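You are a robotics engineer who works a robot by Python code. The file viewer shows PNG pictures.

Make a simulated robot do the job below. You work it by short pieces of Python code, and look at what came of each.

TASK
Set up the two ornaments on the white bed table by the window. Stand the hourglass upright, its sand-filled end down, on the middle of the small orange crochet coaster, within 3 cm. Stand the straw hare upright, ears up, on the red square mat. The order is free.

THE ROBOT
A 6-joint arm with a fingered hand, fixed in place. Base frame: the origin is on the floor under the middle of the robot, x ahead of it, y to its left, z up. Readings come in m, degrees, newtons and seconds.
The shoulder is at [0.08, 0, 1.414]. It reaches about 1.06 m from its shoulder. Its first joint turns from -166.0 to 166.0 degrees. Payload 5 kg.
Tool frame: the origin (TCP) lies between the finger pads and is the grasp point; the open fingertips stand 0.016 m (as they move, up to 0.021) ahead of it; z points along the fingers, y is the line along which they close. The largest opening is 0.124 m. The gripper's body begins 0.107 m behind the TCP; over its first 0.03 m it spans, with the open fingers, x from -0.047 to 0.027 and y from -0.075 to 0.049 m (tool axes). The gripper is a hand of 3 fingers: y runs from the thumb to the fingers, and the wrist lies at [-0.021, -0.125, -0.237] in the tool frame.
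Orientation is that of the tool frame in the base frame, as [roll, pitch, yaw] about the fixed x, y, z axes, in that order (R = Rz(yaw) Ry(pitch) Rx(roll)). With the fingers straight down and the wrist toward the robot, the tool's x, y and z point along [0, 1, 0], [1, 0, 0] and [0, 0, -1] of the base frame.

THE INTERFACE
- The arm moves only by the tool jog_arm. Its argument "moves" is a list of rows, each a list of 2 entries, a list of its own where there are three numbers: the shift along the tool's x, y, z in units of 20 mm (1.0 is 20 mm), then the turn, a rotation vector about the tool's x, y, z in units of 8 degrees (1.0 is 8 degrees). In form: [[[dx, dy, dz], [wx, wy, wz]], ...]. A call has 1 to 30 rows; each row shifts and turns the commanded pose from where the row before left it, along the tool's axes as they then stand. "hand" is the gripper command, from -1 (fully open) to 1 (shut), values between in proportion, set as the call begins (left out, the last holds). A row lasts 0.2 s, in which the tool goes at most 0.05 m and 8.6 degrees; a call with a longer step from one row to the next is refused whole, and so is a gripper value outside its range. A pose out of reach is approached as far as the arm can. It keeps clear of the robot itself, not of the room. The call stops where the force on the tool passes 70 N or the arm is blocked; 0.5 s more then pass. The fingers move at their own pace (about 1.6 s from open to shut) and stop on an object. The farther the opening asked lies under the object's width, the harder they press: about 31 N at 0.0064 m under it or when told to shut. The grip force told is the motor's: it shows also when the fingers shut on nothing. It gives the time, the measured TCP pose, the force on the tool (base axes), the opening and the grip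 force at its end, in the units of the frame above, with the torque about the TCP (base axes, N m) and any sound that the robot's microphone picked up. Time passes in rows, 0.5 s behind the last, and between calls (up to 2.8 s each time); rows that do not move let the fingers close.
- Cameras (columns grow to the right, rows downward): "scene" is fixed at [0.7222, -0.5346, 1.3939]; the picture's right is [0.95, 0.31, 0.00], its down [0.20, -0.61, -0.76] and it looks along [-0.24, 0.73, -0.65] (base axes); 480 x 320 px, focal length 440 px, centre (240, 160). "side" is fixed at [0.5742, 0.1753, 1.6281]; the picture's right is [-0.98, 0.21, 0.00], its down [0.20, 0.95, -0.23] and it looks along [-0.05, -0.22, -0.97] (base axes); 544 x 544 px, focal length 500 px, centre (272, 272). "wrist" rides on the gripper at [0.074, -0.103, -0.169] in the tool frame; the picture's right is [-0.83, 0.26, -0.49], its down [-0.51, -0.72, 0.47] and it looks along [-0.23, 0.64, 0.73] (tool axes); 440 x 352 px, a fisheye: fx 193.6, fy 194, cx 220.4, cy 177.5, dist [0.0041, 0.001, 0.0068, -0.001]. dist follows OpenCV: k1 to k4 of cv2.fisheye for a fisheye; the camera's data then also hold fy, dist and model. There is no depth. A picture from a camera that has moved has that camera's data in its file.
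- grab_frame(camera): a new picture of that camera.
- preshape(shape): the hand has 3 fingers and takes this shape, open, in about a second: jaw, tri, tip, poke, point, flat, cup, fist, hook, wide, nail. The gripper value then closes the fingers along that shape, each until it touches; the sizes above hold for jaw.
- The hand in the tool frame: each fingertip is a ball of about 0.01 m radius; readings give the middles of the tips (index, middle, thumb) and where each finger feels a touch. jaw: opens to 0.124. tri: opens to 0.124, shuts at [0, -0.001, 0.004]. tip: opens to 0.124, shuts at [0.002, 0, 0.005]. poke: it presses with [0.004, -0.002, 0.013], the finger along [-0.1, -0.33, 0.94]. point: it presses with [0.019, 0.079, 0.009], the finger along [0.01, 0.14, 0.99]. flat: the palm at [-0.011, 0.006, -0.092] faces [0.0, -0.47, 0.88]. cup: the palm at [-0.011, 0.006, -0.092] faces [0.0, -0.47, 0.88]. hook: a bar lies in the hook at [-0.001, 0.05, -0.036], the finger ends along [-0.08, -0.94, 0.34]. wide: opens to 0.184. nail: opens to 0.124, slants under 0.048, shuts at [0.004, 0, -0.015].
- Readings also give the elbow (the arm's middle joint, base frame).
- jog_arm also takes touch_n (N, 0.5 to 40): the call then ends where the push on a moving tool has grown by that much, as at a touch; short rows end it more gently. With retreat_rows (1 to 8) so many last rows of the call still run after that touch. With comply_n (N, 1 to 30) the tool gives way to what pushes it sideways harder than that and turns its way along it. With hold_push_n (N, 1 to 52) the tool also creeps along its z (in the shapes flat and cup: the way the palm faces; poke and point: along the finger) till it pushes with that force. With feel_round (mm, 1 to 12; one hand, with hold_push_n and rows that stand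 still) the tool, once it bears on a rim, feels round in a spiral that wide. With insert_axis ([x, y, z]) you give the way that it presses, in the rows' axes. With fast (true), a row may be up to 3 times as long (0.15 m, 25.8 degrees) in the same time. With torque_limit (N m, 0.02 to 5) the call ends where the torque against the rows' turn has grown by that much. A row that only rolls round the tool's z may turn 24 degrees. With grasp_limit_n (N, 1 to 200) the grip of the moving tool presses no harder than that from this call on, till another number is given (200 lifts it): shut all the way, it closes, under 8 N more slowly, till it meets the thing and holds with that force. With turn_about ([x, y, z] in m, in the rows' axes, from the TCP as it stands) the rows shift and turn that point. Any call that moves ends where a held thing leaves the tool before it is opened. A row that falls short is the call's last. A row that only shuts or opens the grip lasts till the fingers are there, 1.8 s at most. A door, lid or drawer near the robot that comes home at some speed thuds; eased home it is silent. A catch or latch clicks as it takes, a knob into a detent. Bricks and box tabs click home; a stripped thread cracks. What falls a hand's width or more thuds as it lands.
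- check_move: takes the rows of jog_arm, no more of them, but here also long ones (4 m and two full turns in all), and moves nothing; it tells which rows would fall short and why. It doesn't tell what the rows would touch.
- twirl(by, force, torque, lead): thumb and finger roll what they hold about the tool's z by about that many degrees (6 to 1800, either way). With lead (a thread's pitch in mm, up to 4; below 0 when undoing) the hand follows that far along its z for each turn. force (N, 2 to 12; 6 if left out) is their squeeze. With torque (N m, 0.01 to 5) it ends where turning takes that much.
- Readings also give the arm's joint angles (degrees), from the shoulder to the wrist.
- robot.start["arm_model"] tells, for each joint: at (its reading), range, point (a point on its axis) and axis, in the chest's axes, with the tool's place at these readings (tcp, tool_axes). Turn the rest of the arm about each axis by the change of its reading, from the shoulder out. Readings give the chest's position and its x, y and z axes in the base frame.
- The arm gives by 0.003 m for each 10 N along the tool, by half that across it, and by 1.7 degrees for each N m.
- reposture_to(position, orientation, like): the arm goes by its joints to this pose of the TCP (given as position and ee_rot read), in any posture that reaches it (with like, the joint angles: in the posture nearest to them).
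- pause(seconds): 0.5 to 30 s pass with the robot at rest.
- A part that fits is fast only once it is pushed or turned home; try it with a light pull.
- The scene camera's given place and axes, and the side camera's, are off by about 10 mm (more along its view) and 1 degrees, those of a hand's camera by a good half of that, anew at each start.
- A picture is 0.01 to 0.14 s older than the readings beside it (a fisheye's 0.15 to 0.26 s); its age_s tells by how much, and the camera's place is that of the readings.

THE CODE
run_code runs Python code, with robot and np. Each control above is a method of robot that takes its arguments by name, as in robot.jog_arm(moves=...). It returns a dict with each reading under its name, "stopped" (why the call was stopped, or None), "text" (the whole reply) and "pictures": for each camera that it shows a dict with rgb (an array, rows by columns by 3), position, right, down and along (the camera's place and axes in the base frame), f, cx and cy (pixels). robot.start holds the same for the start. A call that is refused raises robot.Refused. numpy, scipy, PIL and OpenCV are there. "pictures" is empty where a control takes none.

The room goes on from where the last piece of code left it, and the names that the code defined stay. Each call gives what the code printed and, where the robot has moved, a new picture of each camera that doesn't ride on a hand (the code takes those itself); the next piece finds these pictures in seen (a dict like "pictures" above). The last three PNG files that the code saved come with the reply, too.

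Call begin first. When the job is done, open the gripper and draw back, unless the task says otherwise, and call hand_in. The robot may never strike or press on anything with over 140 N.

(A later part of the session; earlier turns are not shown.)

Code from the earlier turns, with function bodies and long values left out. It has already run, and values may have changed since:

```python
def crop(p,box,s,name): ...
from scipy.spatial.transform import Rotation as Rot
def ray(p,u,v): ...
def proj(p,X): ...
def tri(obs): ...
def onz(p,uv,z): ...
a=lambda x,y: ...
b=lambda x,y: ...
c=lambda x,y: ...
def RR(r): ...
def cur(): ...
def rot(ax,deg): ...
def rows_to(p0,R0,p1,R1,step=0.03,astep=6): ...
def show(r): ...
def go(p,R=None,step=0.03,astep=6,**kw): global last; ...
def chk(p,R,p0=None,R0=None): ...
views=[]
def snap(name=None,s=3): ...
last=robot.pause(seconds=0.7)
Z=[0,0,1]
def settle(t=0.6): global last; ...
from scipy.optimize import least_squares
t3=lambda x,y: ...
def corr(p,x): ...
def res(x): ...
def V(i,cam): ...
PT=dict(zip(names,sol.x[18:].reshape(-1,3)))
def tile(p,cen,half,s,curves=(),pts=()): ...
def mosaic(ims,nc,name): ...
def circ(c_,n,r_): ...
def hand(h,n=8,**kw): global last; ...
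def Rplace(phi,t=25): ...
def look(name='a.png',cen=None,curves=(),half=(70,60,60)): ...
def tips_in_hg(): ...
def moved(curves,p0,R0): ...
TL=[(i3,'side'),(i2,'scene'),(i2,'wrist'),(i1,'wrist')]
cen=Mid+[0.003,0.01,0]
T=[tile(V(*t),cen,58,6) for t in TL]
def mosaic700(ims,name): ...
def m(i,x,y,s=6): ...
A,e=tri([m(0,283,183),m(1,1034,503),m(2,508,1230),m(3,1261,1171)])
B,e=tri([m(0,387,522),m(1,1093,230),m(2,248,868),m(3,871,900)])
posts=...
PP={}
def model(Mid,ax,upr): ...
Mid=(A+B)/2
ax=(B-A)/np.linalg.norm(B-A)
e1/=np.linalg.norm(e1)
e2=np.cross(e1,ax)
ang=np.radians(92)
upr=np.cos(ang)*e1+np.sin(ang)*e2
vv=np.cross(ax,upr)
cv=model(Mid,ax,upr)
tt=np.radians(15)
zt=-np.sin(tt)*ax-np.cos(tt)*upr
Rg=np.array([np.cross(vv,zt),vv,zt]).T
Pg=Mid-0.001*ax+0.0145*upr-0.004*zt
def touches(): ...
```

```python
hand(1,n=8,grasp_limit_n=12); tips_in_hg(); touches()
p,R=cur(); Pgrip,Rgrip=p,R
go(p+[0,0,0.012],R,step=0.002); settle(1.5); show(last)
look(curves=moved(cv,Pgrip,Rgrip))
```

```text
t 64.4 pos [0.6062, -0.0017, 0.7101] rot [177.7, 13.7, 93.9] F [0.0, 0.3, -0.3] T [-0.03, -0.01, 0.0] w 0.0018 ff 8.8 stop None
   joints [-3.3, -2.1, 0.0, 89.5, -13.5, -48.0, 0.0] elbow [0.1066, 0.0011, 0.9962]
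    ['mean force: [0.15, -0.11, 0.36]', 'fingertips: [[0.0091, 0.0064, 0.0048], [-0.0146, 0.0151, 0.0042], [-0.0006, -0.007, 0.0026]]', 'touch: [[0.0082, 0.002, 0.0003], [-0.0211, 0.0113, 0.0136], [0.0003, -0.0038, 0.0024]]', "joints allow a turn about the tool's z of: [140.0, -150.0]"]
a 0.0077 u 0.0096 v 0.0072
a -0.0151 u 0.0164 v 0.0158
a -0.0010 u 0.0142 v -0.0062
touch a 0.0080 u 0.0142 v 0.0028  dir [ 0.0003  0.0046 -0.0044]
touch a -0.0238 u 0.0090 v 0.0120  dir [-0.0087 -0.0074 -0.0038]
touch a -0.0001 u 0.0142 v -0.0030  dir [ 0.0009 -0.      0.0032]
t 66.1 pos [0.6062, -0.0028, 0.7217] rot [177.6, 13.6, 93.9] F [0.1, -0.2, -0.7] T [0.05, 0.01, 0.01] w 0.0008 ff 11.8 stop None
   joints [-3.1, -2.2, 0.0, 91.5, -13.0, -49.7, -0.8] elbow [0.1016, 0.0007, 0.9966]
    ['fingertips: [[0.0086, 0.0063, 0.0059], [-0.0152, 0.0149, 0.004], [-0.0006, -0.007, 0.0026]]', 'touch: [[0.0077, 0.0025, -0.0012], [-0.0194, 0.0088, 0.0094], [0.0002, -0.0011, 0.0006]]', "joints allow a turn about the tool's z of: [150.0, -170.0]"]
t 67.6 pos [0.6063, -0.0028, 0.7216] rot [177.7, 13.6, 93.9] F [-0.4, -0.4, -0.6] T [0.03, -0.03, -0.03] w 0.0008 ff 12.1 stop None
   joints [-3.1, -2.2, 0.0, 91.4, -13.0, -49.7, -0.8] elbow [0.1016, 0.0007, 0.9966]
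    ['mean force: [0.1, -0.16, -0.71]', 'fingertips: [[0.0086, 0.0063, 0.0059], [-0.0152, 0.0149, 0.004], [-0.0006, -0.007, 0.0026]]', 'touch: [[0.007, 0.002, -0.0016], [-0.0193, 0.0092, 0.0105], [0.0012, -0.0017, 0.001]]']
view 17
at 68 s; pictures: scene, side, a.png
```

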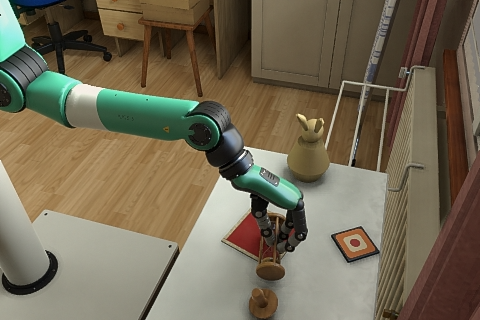

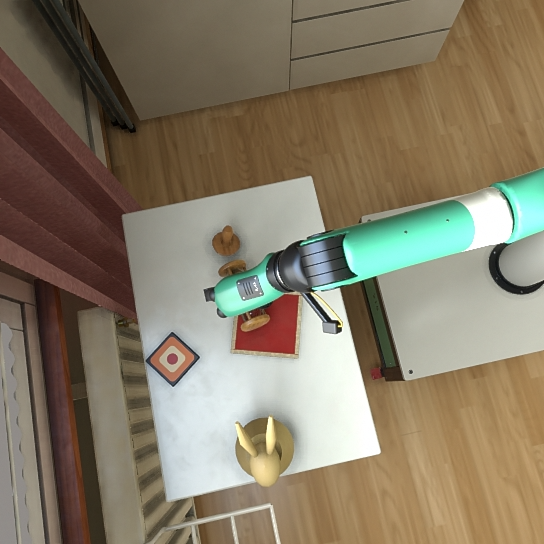

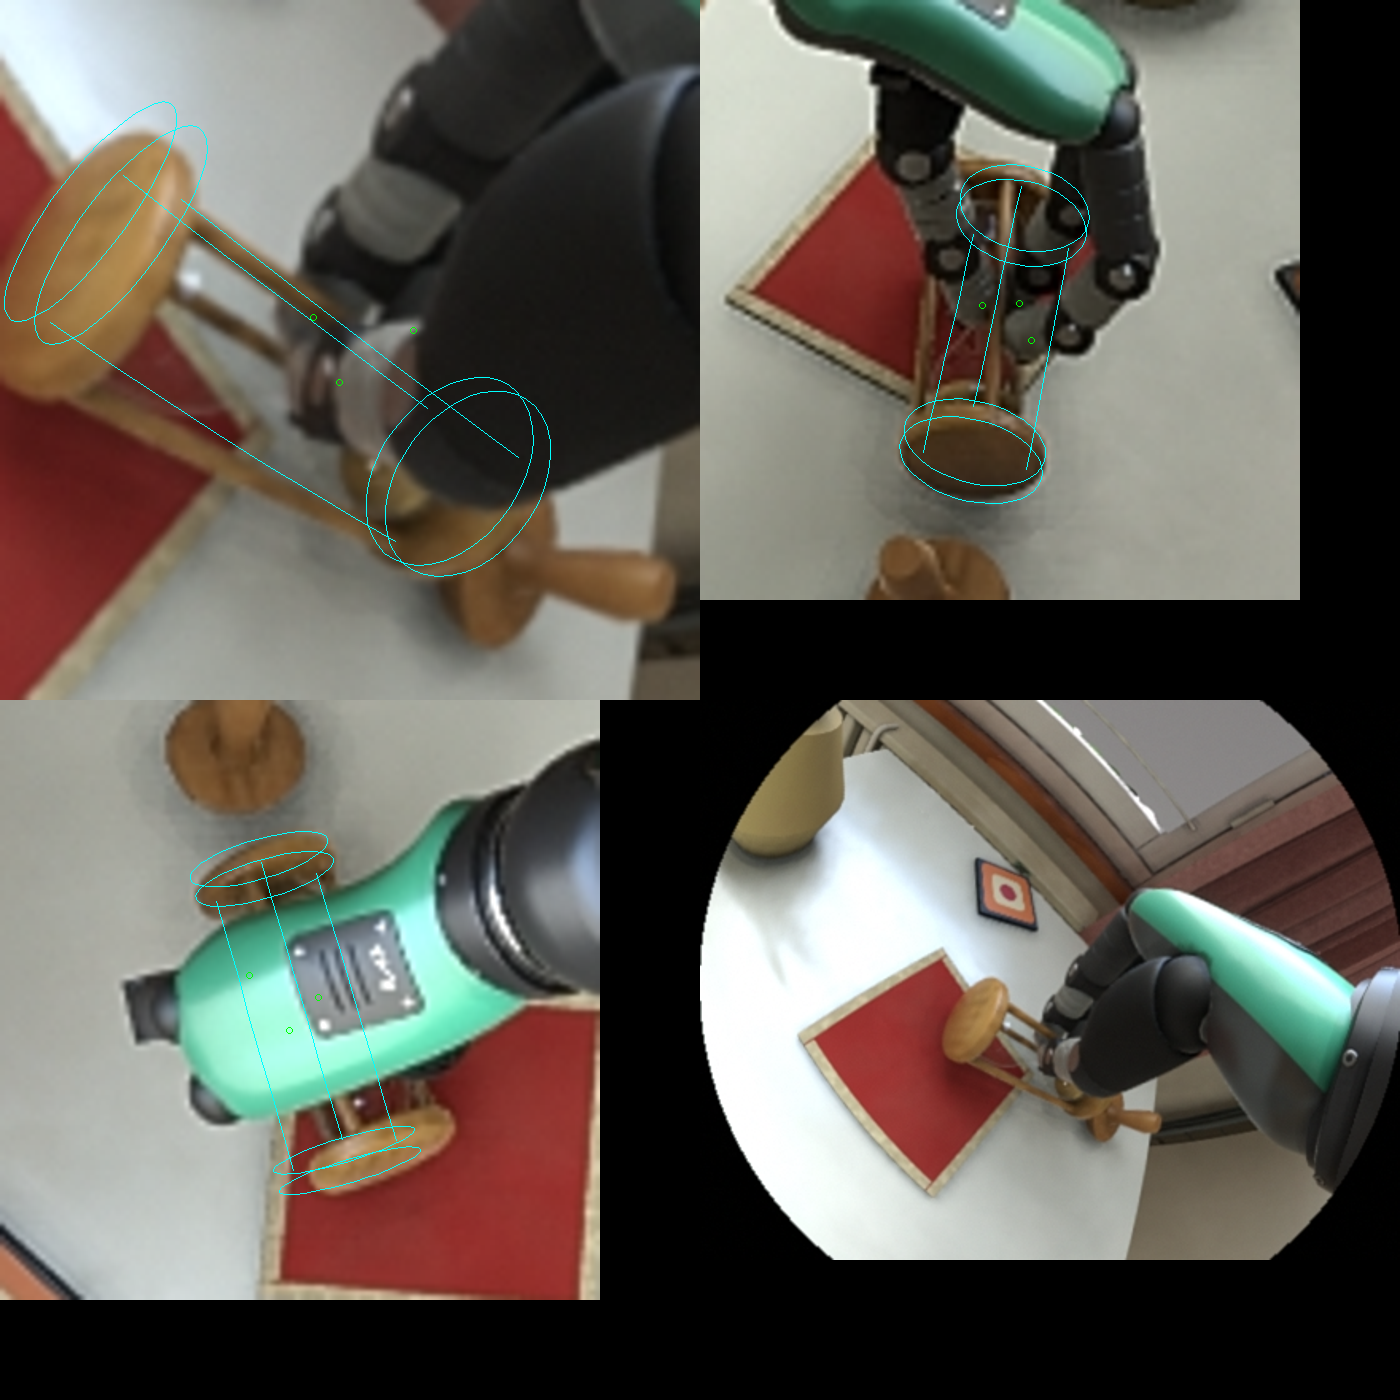

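```python
hand(1,n=4,grasp_limit_n=16)
p,R=cur()
go(p+[0.01,0.02,0.055],R,step=0.006)
Rp=Rplace(45,15)
from scipy.spatial.transform import Slerp
sl=Slerp([0,1],Rot.from_matrix([R,Rp]))
if not last['stopped']:
    go([0.65,0.04,0.785],sl(0.5).as_matrix(),step=0.006,astep=2.5); settle(1); show(last)
look(curves=moved(cv,Pgrip,Rgrip))
```

```text
t 68.5 pos [0.6062, -0.0028, 0.7216] rot [177.7, 13.6, 93.9] F [0.5, 0.0, -0.1] T [-0.01, -0.04, 0.02] w 0.0012 ff 16.6 stop None
   joints [-3.1, -2.2, 0.0, 91.4, -13.0, -49.8, -0.8] elbow [0.1016, 0.0007, 0.9966]
    ['mean force: [0.04, -0.16, -0.14]', 'fingertips: [[0.0088, 0.0062, 0.0047], [-0.0152, 0.0149, 0.004], [0.0, -0.0067, 0.0034]]', 'touch: [[0.0088, 0.0024, -0.0002], [-0.019, 0.0084, 0.0088], [-0.0013, -0.0034, 0.0016]]', "joints allow a turn about the tool's z of: [150.0, -170.0]"]
t 71.0 pos [0.6157, 0.0186, 0.7746] rot [177.7, 13.6, 93.9] F [0.0, -0.5, -0.2] T [-0.01, -0.02, -0.03] w 0.0011 ff 16.3 stop None
   joints [-5.9, -1.0, 0.0, 98.5, -13.8, -58.4, 0.2] elbow [0.1121, 0.004, 0.9981]
    ['fingertips: [[0.0088, 0.0062, 0.0047], [-0.0152, 0.0149, 0.004], [0.0, -0.0067, 0.0034]]', 'touch: [[0.0094, 0.0015, -0.0002], [-0.019, 0.0089, 0.0083], [-0.0011, -0.0032, 0.0027]]', "joints allow a turn about the tool's z of: [160.0, -180.0]"]
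t 75.4 pos [0.6508, 0.0383, 0.7864] rot [167.5, -30.5, 75.8] F [-0.3, 0.4, -0.1] T [-0.02, 0.01, 0.03] w 0.0016 ff 16.4 stop None
   joints [5.7, -4.4, 0.0, 93.7, 21.1, -36.1, 11.9] elbow [0.0856, -0.0009, 0.9979]
    ['fingertips: [[0.0086, 0.0054, 0.0036], [-0.0147, 0.0145, 0.0039], [0.0, -0.0067, 0.0034]]', 'touch: [[0.0089, 0.0029, -0.001], [-0.0185, 0.0074, 0.0075], [0.0003, -0.0022, 0.0011]]', "joints allow a turn about the tool's z of: [160.0, -170.0]"]
t 76.4 pos [0.6509, 0.0384, 0.7866] rot [167.4, -30.3, 75.8] F [-0.9, 0.0, -0.4] T [-0.02, 0.02, 0.03] w 0.0016 ff 16.2 stop None
   joints [5.7, -4.4, 0.0, 93.8, 21.1, -36.1, 12.0] elbow [0.0856, -0.0009, 0.9979]
    ['mean force: [0.14, -0.06, -0.63]', 'fingertips: [[0.0086, 0.0054, 0.0036], [-0.0147, 0.0145, 0.0039], [0.0, -0.0067, 0.0034]]', 'touch: [[0.0076, 0.002, -0.0008], [-0.0181, 0.0087, 0.0081], [-0.0008, -0.0017, 0.0008]]']
view 18
at 76 s; pictures: scene, side, a.png
```

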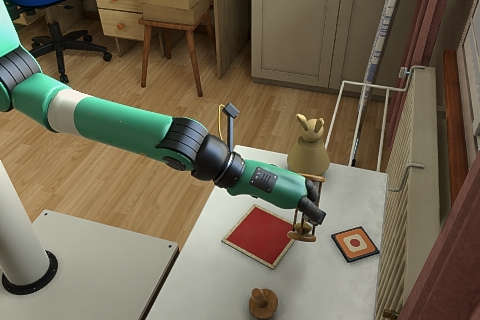

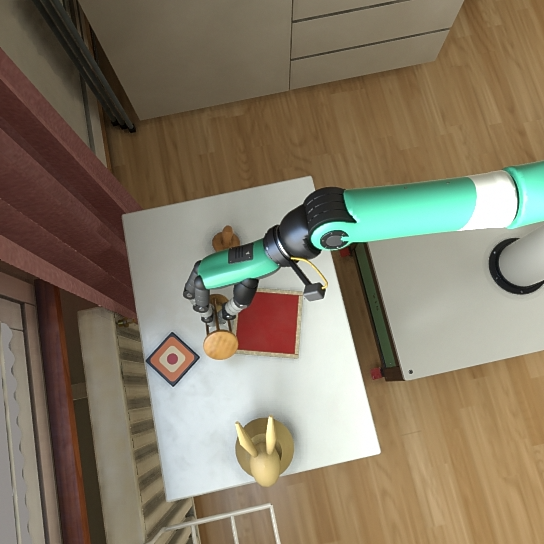

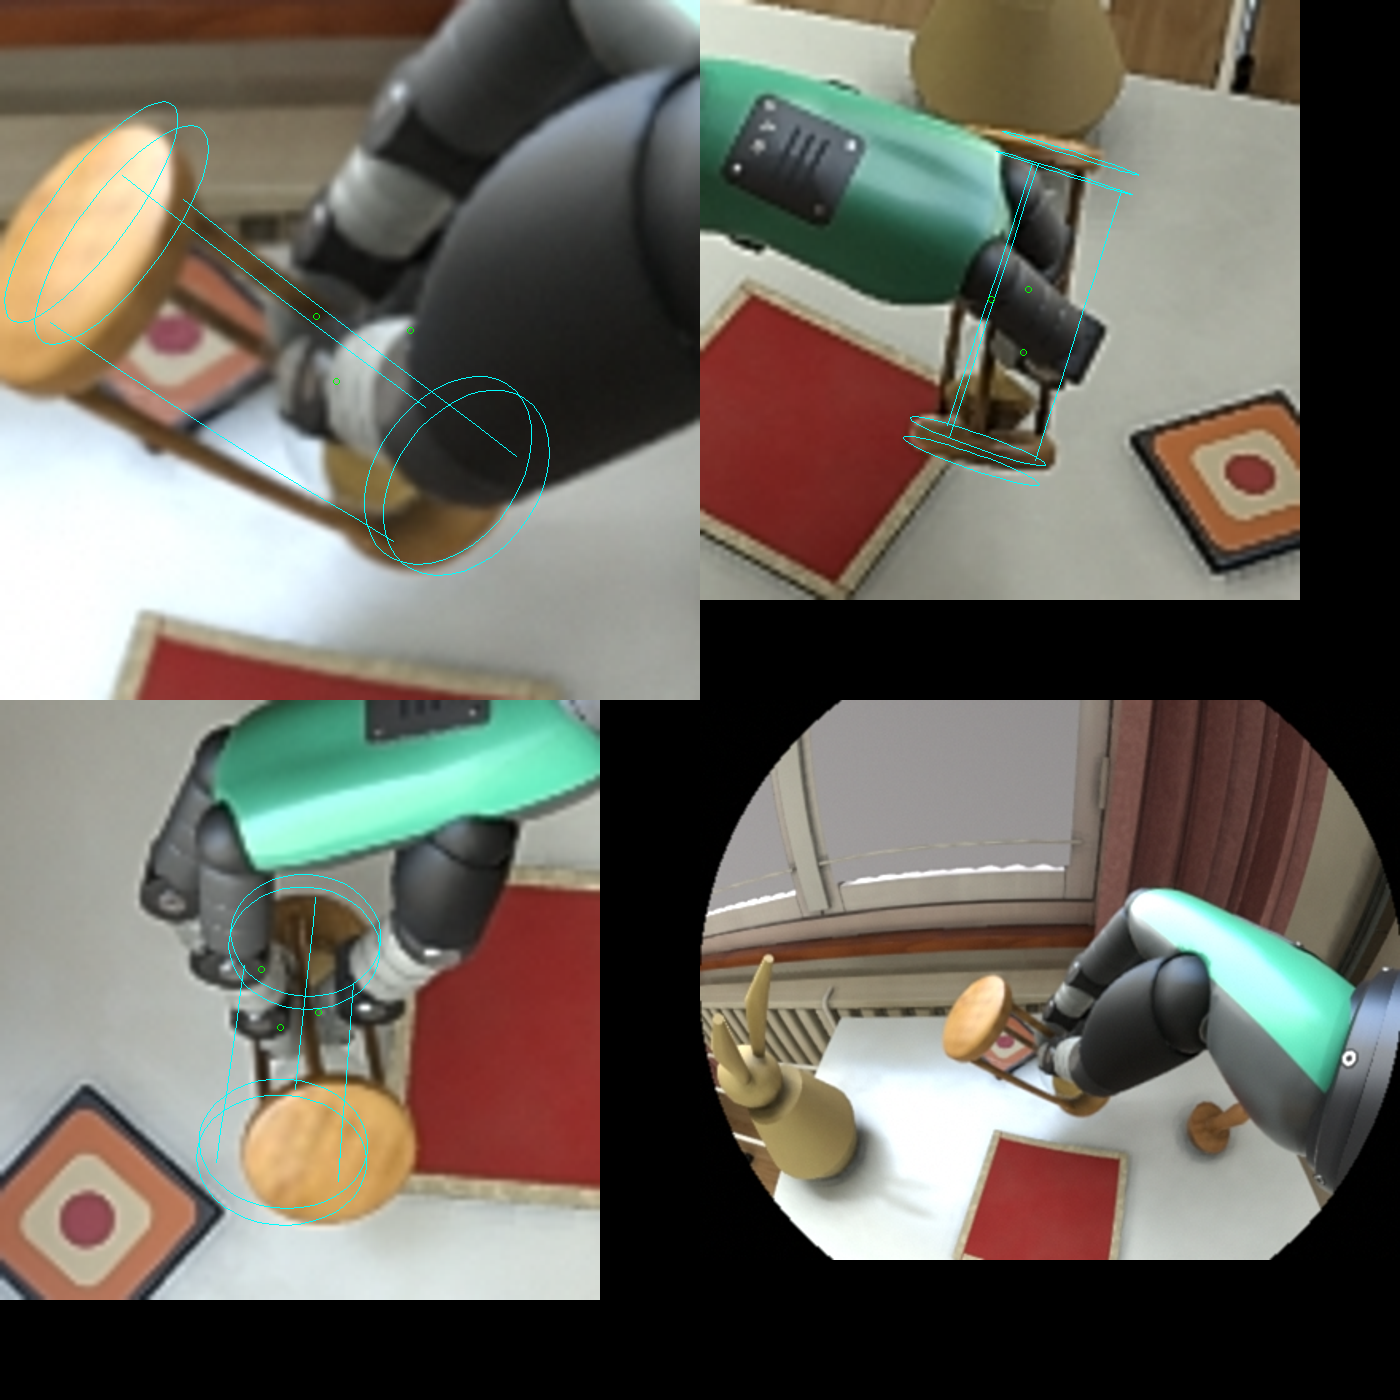

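```python
go([0.69,0.05,0.79],Rp,step=0.006,astep=2.5); settle(1); show(last)
snap(); i=len(views)-1
p,R=cur(); cen=p
TL=[(i,'side'),(i,'scene'),(i,'wrist')]
T=[tile(V(*TL[0]),cen,50,7),tile(V(*TL[1]),cen,50,7),tile(V(*TL[2]),cen,87,4)]
mosaic700([t[0] for t in T],'a.png')
```

```text
t 80.8 pos [0.6899, 0.0498, 0.7903] rot [179.6, -75.3, 45.6] F [-0.4, -0.9, -1.0] T [-0.03, 0.0, -0.01] w 0.0012 ff 15.9 stop None
   joints [4.5, -1.7, 0.0, 70.9, 127.3, -14.5, -49.7] elbow [0.1096, -0.0019, 0.9982]
    ['fingertips: [[0.0086, 0.0054, 0.0036], [-0.0147, 0.0145, 0.0039], [0.0, -0.0067, 0.0034]]', 'touch: [[0.0082, 0.0018, -0.0012], [-0.017, 0.0086, 0.007], [-0.0009, -0.0026, 0.002]]', "joints allow a turn about the tool's z of: [0.0, -50.0]"]
t 81.8 pos [0.6897, 0.0497, 0.7901] rot [179.7, -75.2, 45.3] F [1.0, 0.3, 0.2] T [-0.03, 0.04, 0.01] w 0.0012 ff 16.4 stop None
   joints [4.5, -1.7, 0.0, 70.9, 127.1, -14.4, -49.5] elbow [0.1096, -0.0019, 0.9982]
    ['mean force: [0.2, -0.01, -0.68]', 'fingertips: [[0.0086, 0.0054, 0.0036], [-0.0147, 0.0145, 0.0039], [0.0, -0.0067, 0.0034]]', 'touch: [[0.0085, 0.0022, -0.001], [-0.0176, 0.0076, 0.0076], [-0.0011, -0.0031, 0.0007]]']
view 19
at 82 s; pictures: scene, side, a.png
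```

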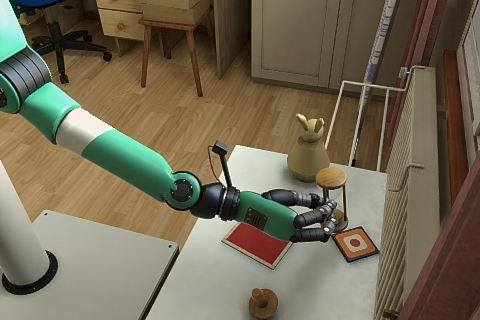

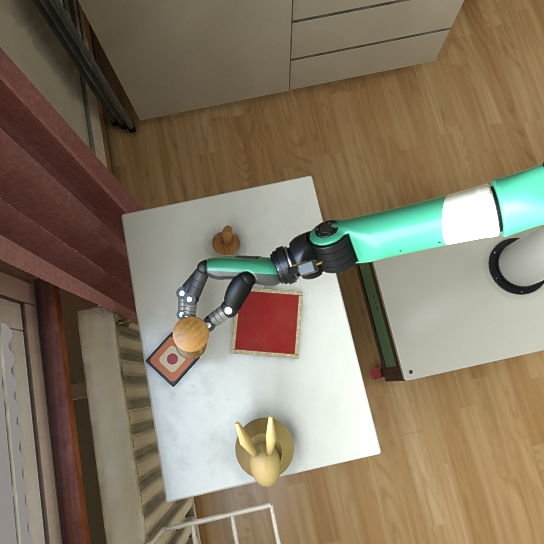

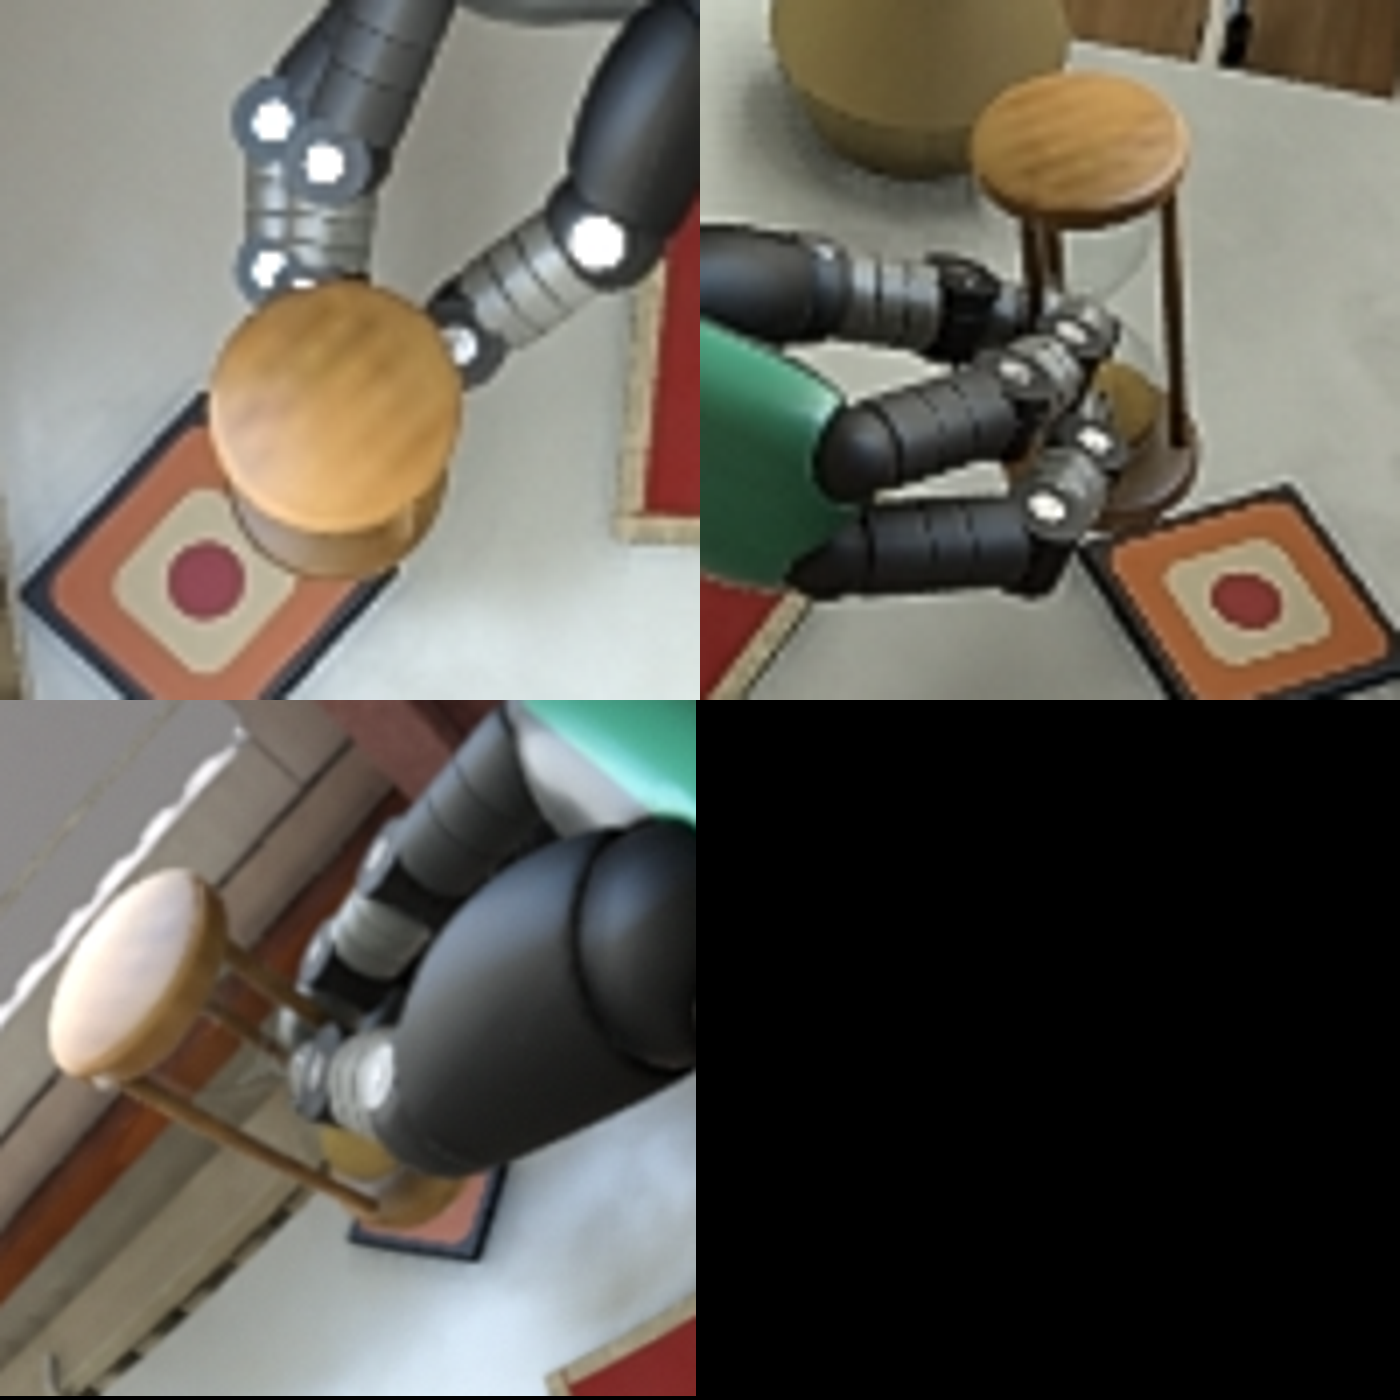

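```python
def fit_hg(top,bot,postobs,x0):
    def frame(x):
        Rm=Rot.from_rotvec([x[3],x[4],0]).as_matrix()@Rot.from_rotvec([0,0,x[5]]).as_matrix()
        return x[:3],Rm[:,2],Rm[:,0]
    th=np.linspace(0,2*np.pi,360)
    def f(x):
        M,a_,u_=frame(x);v_=np.cross(a_,u_);out=[]
        for s,obs in((1,top),(-1,bot)):
            ring=M+s*0.0578*a_+x[6]*(np.outer(np.cos(th),u_)+np.outer(np.sin(th),v_))
            for p,uv in obs:
                o,d=ray(p,*uv); out.append(np.linalg.norm(np.cross(ring-o,d),axis=1).min()-0.0045)
        for k,(p,uv) in postobs:
            o,d=ray(p,*uv);n=np.cross(d,a_);n/=np.linalg.norm(n);q=np.radians(120*k)
            out.append((M+0.023*(np.cos(q)*u_+np.sin(q)*v_)-o)@n)
        return np.array(out)*1000
    s=least_squares(f,x0,x_scale=[.01,.01,.01,.1,.1,.1,.01]); print(s.x,np.round(s.fun,1)); return frame(s.x)
top=[m(0,*q,7) for q in((336,281),(208,405),(336,532),(464,405),(246,316),(427,494))]+[m(1,*q,7) for q in((1080,72),(971,150),(1190,150),(1080,226))]+[m(2,*q,4) for q in((172,867),(48,1030),(100,1087),(226,925),(85,925))]
bot=[m(0,*q,7) for q in((336,579),(255,548),(420,540))]+[m(1,*q,7) for q in((1198,455),(1003,460),(1130,526))]+[m(2,*q,4) for q in((400,1230),(440,1212))]
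po=[(0,m(1,1030,230,7)),(0,m(1,1038,310,7)),(0,m(2,240,965,4)),(0,m(2,315,1015,4)),(1,m(1,1167,215,7)),(1,m(1,1180,435,7)),(1,m(2,215,1010,4)),(2,m(2,140,1090,4)),(2,m(2,370,1203,4)),(2,m(1,1052,250,7))]
Mh,ah,uh=fit_hg(top,bot,po,np.r_[p+[0.005,0.015,0],0,0,np.radians(-110),0.023])
print(Mh,ah,uh,np.degrees(np.arccos(ah[2])))
p,R=cur(); Mt,at,ut=R.T@(Mh-p),R.T@ah,R.T@uh; print(Mt,at,ut)
cvh=model(Mh,ah,uh)
mosaic700([tile(V(*TL[0]),cen,50,7,cvh)[0],tile(V(*TL[1]),cen,50,7,cvh)[0],tile(V(*TL[2]),cen,87,4,cvh)[0]],'a.png')
```

```text
[ 0.6968  0.0665  0.7942 -0.0217 -0.119  -2.0656  0.0261] [-3.5 -2.9 -2.1  0.7 -3.8  0.3 -2.8  0.6 -3.2  0.4 -1.8 -0.4  0.6  1.
  1.5  0.8  0.9 -1.  -1.2 -2.9 -2.6 -2.1 -3.5  1.9  0.   1.6  1.   3.6
 -1.3  2.4  1.2  0.1  1.8]
[0.6968 0.0665 0.7942] [-0.1187  0.0217  0.9927] [-0.4726 -0.8805 -0.0373] 6.932838343635726
[ 0.0083 -0.0068  0.0153] [ 0.9424 -0.098  -0.3199] [-0.2808  0.2882 -0.9155]
at 82 s; pictures: a.png
```

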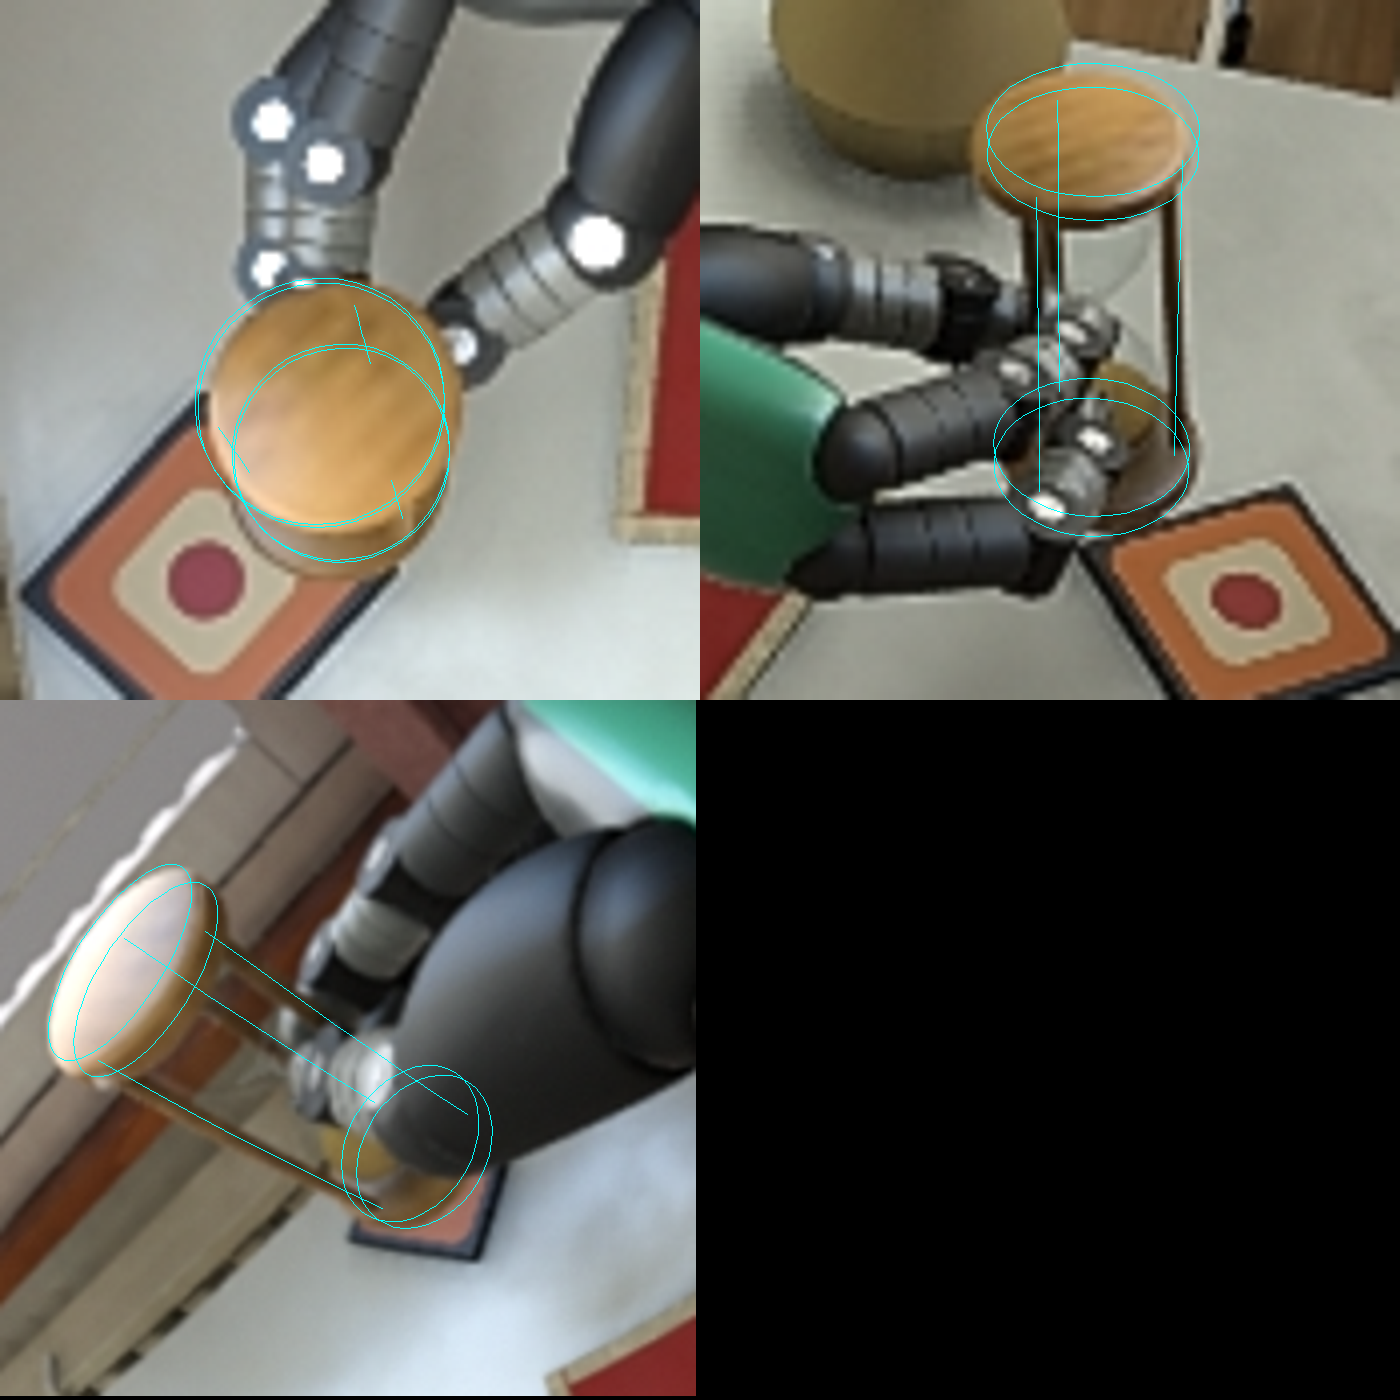

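```python
def fit_hg(top,bot,postobs,x0):
    def frame(x):
        Rm=Rot.from_rotvec([x[3],x[4],0]).as_matrix()@Rot.from_rotvec([0,0,x[5]]).as_matrix()
        return x[:3],Rm[:,2],Rm[:,0]
    th=np.linspace(0,2*np.pi,1440)
    def f(x):
        M,a_,u_=frame(x);v_=np.cross(a_,u_);out=[]
        for s,obs in((1,top),(-1,bot)):
            c_=M+s*0.0578*a_
            ring=c_+x[6]*(np.outer(np.cos(th),u_)+np.outer(np.sin(th),v_))
            for p,uv in obs:
                o,d=ray(p,*uv); q=o+d*((c_-o)@a_)/(d@a_)
                sg=1 if np.linalg.norm(q-c_)>x[6] else -1
                out.append(sg*np.linalg.norm(np.cross(ring-o,d),axis=1).min()-0.0045)
        for k,(p,uv) in postobs:
            o,d=ray(p,*uv);n=np.cross(d,a_);n/=np.linalg.norm(n);q=np.radians(120*k)
            out.append((M+0.0225*(np.cos(q)*u_+np.sin(q)*v_)-o)@n)
        return np.array(out)*1000
    s=least_squares(f,x0,x_scale=[.01,.01,.01,.1,.1,.1,.01]); print(s.x,np.round(s.fun,1)); return frame(s.x)
Mh,ah,uh=fit_hg(top,bot,po,np.r_[p+[0.005,0.015,0],0,0,np.radians(-110),0.023])
print(Mh,ah,uh,np.degrees(np.arccos(ah[2])))
p,R=cur(); Mt,at,ut=R.T@(Mh-p),R.T@ah,R.T@uh; print(Mt,at,ut)
cvh=model(Mh,ah,uh)
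mosaic700([tile(V(*TL[0]),cen,50,7,cvh)[0],tile(V(*TL[1]),cen,50,7,cvh)[0],tile(V(*TL[2]),cen,87,4,cvh)[0]],'a.png')
```

```text
[ 0.6962  0.0679  0.7939 -0.0002 -0.1685 -2.0229  0.0236] [-1.6 -0.2  0.7 -0.3 -0.6  0.5 -1.9 -0.3  0.3  2.1  1.4  0.7  0.1  0.8
  2.4  0.3  0.1  0.5 -1.3 -0.8  0.2 -0.1 -0.7  0.3 -0.   0.8 -0.1  1.
  0.3 -0.   0.2 -0.8  0.7]
[0.6962 0.0679 0.7939] [-0.1677  0.0002  0.9858] [-0.4307 -0.8995 -0.0731] 9.653220231314048
[ 0.0082 -0.0083  0.0159] [ 0.923  -0.1174 -0.3664] [-0.3114  0.3313 -0.8907]
at 82 s; pictures: a.png
```

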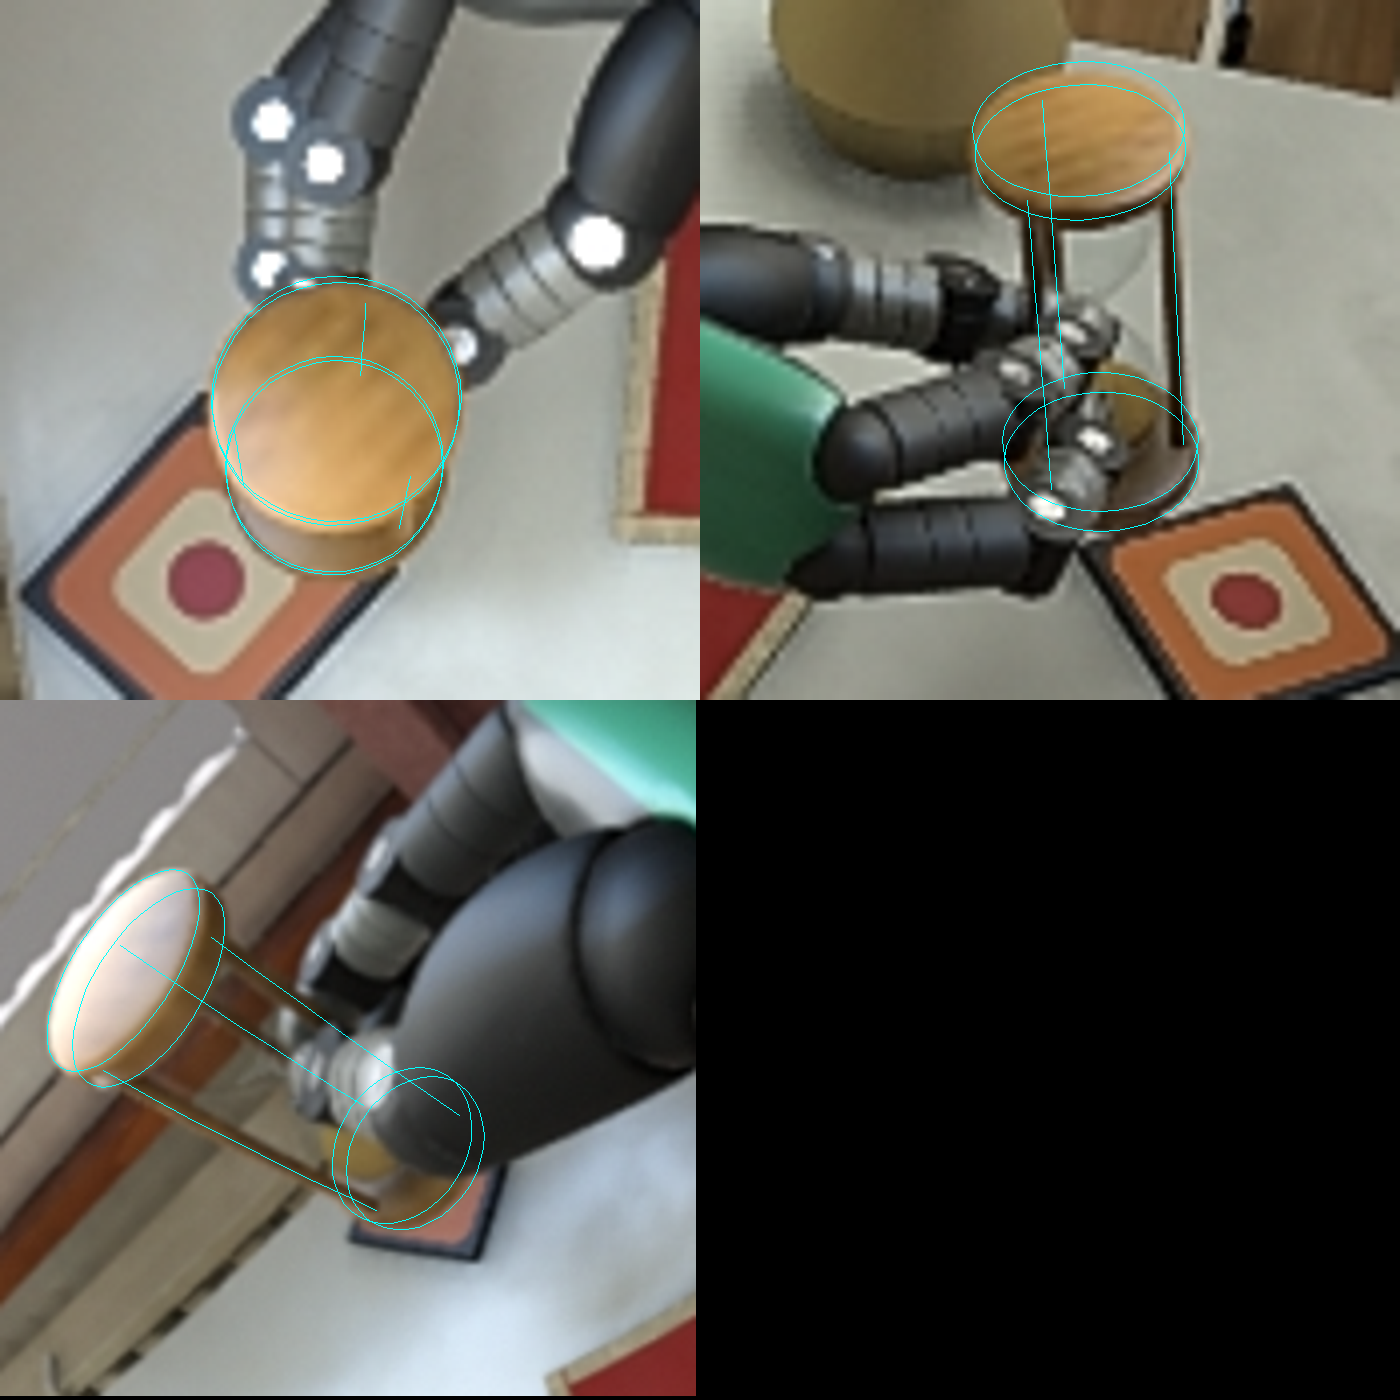

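```python
def align(a_,b_):
    c_=np.cross(a_,b_);return Rot.from_rotvec(c_/np.linalg.norm(c_)*np.arccos(np.clip(a_@b_,-1,1))).as_matrix()
p,R=cur()
Rq=rot(Z,5)@align(R@at,np.array(Z,float))@R
CO=PT['coaster'].copy()
Pq=CO+[0,0,0.0625]-Rq@Mt
print(Pq,Rq,'wrist',Pq+Rq@[-0.021,-0.125,-0.237],'body low',Pq+Rq@[-0.047,0.049,-0.107],Pq+Rq@[-0.037,0.09,-0.03])
print(chk(Pq,Rq,Pq+[0,0,0.03],Rq))
go([0.72,0.06,0.785],Rq,step=0.006,astep=2)
go(Pq+[0,0,0.025],Rq,step=0.006); settle(1); show(last)
def hgm():
    p,R=cur(); return model(p+R@Mt,R@at,R@ut)
snap(); i=len(views)-1
p,R=cur(); cen=p
TL=[(i,'side'),(i,'scene'),(i,'wrist')]
T=[tile(V(*TL[0]),cen,50,7,hgm(),[CO]),tile(V(*TL[1]),cen,50,7,hgm(),[CO]),tile(V(*TL[2]),cen,87,4,hgm(),[CO])]
mosaic700([t[0] for t in T],'a.png')
```

```text
[0.7494 0.0644 0.7308] [[ 0.3222  0.7564  0.5693]
 [ 0.2103 -0.6435  0.736 ]
 [ 0.923  -0.1174 -0.3664]] wrist [ 0.5131 -0.034   0.8129] body low [ 0.7104 -0.0558  0.7208] [ 0.7884 -0.0234  0.697 ]
every row is in reach
fingertips at the last pose, as now bent (base frame): [[0.759, 0.066, 0.736], [0.758, 0.056, 0.714], [0.746, 0.072, 0.731]]
t 83.5 pos [0.721, 0.0617, 0.7853] rot [-162.0, -67.6, 32.6] F [0.2, 0.2, -1.3] T [-0.06, 0.02, 0.01] w 0.0004 ff 16.1 stop None
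   joints [5.2, 3.0, 0.0, 71.7, 68.2, -17.6, 8.7] elbow [0.1392, -0.0073, 1.0022]
    ['fingertips: [[0.009, 0.0063, 0.0048], [-0.0147, 0.0145, 0.0039], [0.0, -0.0067, 0.0034]]', 'touch: [[0.0088, 0.0017, 0.0004], [-0.0178, 0.0068, 0.0072], [-0.0007, -0.0042, 0.0025]]', "joints allow a turn about the tool's z of: [0.0, 0.0]"]
t 85.2 pos [0.7478, 0.0636, 0.7563] rot [-161.8, -67.3, 33.0] F [0.8, 0.6, -1.3] T [0.01, -0.03, 0.03] w 0.0004 ff 16.0 stop None
   joints [4.9, 9.4, 0.0, 59.1, 86.7, -16.5, -11.0] elbow [0.1844, -0.0081, 1.011]
    ['fingertips: [[0.009, 0.0063, 0.0048], [-0.0147, 0.0145, 0.0039], [0.0, -0.0067, 0.0034]]', 'touch: [[0.009, 0.0023, 0.0007], [-0.018, 0.0073, 0.0069], [-0.0008, -0.0031, 0.0024]]', "joints allow a turn about the tool's z of: [0.0, 0.0]"]
t 86.2 pos [0.7477, 0.0635, 0.7562] rot [-161.6, -67.2, 32.9] F [-0.3, 0.4, -0.7] T [0.02, 0.01, 0.01] w 0.0004 ff 16.4 stop None
   joints [4.9, 9.4, 0.0, 59.2, 86.5, -16.4, -10.7] elbow [0.1844, -0.0081, 1.011]
    ['mean force: [-0.01, -0.08, -0.99]', 'fingertips: [[0.009, 0.0063, 0.0048], [-0.0147, 0.0145, 0.0039], [0.0, -0.0067, 0.0034]]', 'touch: [[0.0082, 0.0019, 0.0], [-0.0176, 0.0074, 0.0063], [-0.0012, -0.0027, 0.0025]]']
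view 20
at 86 s; pictures: scene, side, a.png
```

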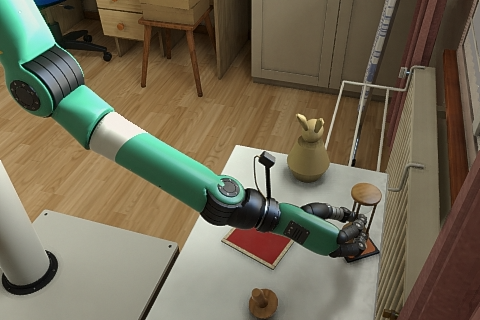

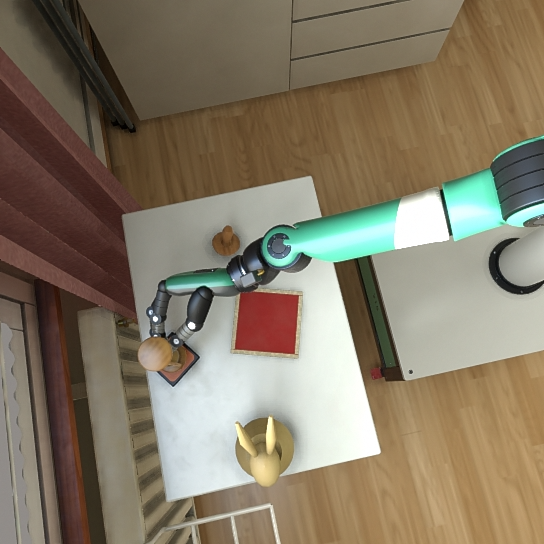

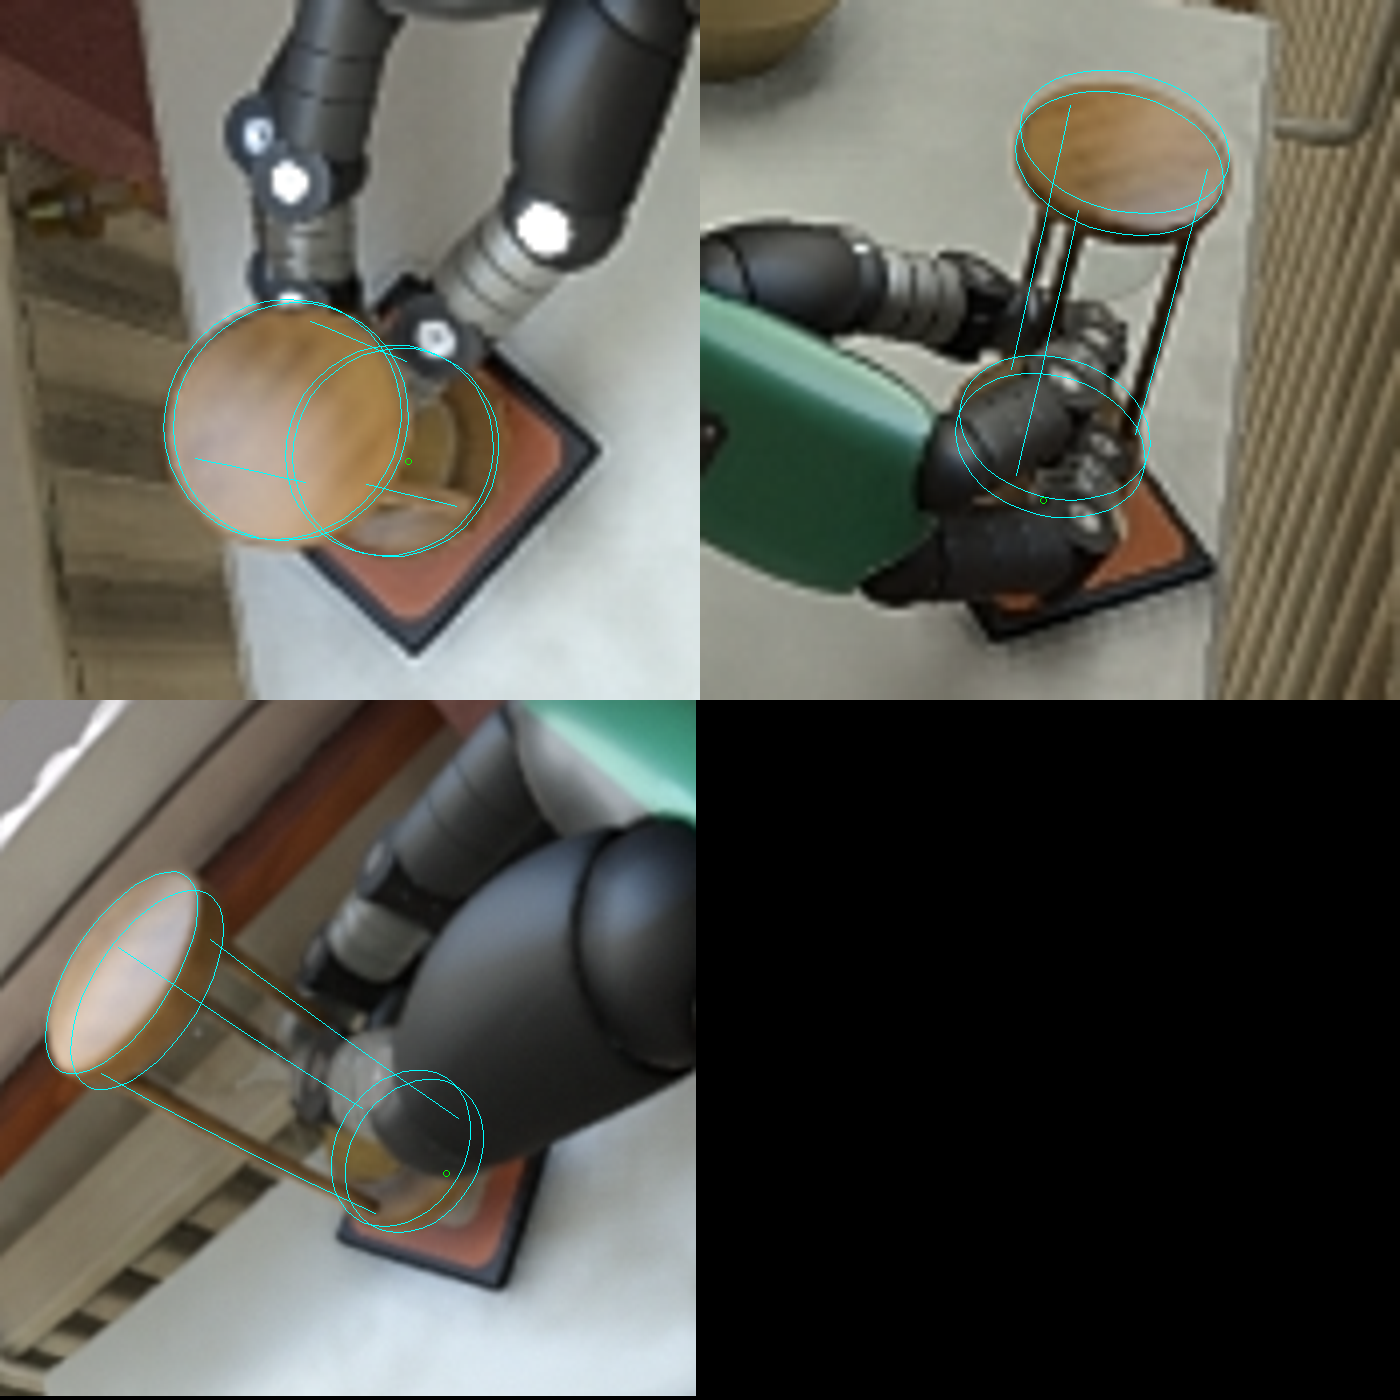

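```python
go(Pq+[0.001,0,0.008],Rq,step=0.004,touch_n=2.5)
if not last['stopped']: go(Pq+[0.001,0,-0.006],Rq,step=0.001,touch_n=2.0)
settle(1.5); show(last)
p,R=cur(); print('base z',(p+R@Mt)[2]-0.0623, p+R@Mt, R@at)
snap(); i=len(views)-1; cen=p
TL=[(i,'side'),(i,'scene'),(i,'wrist')]
T=[tile(V(*TL[0]),cen,50,7,hgm(),[CO]),tile(V(*TL[1]),cen,50,7,hgm(),[CO]),tile(V(*TL[2]),cen,87,4,hgm(),[CO])]
mosaic700([t[0] for t in T],'a.png')
```

```text
t 87.7 pos [0.751, 0.0649, 0.7384] rot [-162.9, -67.5, 33.6] F [0.7, 0.6, -0.3] T [-0.01, -0.03, 0.01] w 0.0004 ff 16.0 stop None
   joints [4.5, 11.3, 0.0, 53.0, 103.3, -16.1, -28.0] elbow [0.2, -0.009, 1.0165]
    ['fingertips: [[0.009, 0.0063, 0.0048], [-0.0147, 0.0145, 0.0039], [0.0, -0.0067, 0.0034]]', 'touch: [[0.0089, 0.0021, -0.0004], [-0.018, 0.0072, 0.0065], [-0.0011, -0.003, 0.0026]]', "joints allow a turn about the tool's z of: [0.0, 0.0]"]
t 90.1 pos [0.7521, 0.0647, 0.7316] rot [-162.9, -67.5, 33.6] F [-0.1, 0.1, 1.6] T [-0.01, 0.01, 0.01] w 0.0004 ff 16.2 stop stopped in row 10: the force on the tool changed by as much as was asked; the commanded pose now lies on the row's line, as far along as the tool got
   joints [4.5, 12.2, 0.0, 50.6, 108.3, -16.6, -33.3] elbow [0.2059, -0.0107, 1.015]
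    ['fingertips: [[0.0085, 0.0061, 0.0043], [-0.0157, 0.0138, 0.0035], [0.0, -0.0067, 0.0034]]', 'touch: [[0.0081, 0.0019, -0.0007], [-0.0178, 0.0084, 0.007], [-0.0009, -0.0015, 0.0018]]', "joints allow a turn about the tool's z of: [0.0, 0.0]", "stopped in row 10: the force on the tool changed by as much as was asked; the commanded pose now lies on the row's line, as far along as the tool got"]
t 91.6 pos [0.7521, 0.0647, 0.7316] rot [-162.9, -67.5, 33.6] F [0.6, -0.7, 0.2] T [0.0, -0.04, -0.01] w 0.0004 ff 16.3 stop None
   joints [4.5, 12.2, 0.0, 50.6, 108.3, -16.5, -33.3] elbow [0.2059, -0.0107, 1.015]
    ['mean force: [0.0, 0.05, 1.34]', 'fingertips: [[0.0085, 0.0061, 0.0043], [-0.0157, 0.0138, 0.0035], [0.0, -0.0067, 0.0034]]', 'touch: [[0.0088, 0.0017, -0.0005], [-0.0179, 0.008, 0.0071], [-0.0003, -0.002, 0.0009]]']
base z 0.671963064947981 [0.7576 0.0835 0.7343] [-0.0043  0.0025  1.    ]
view 21
at 92 s; pictures: scene, side, a.png
```

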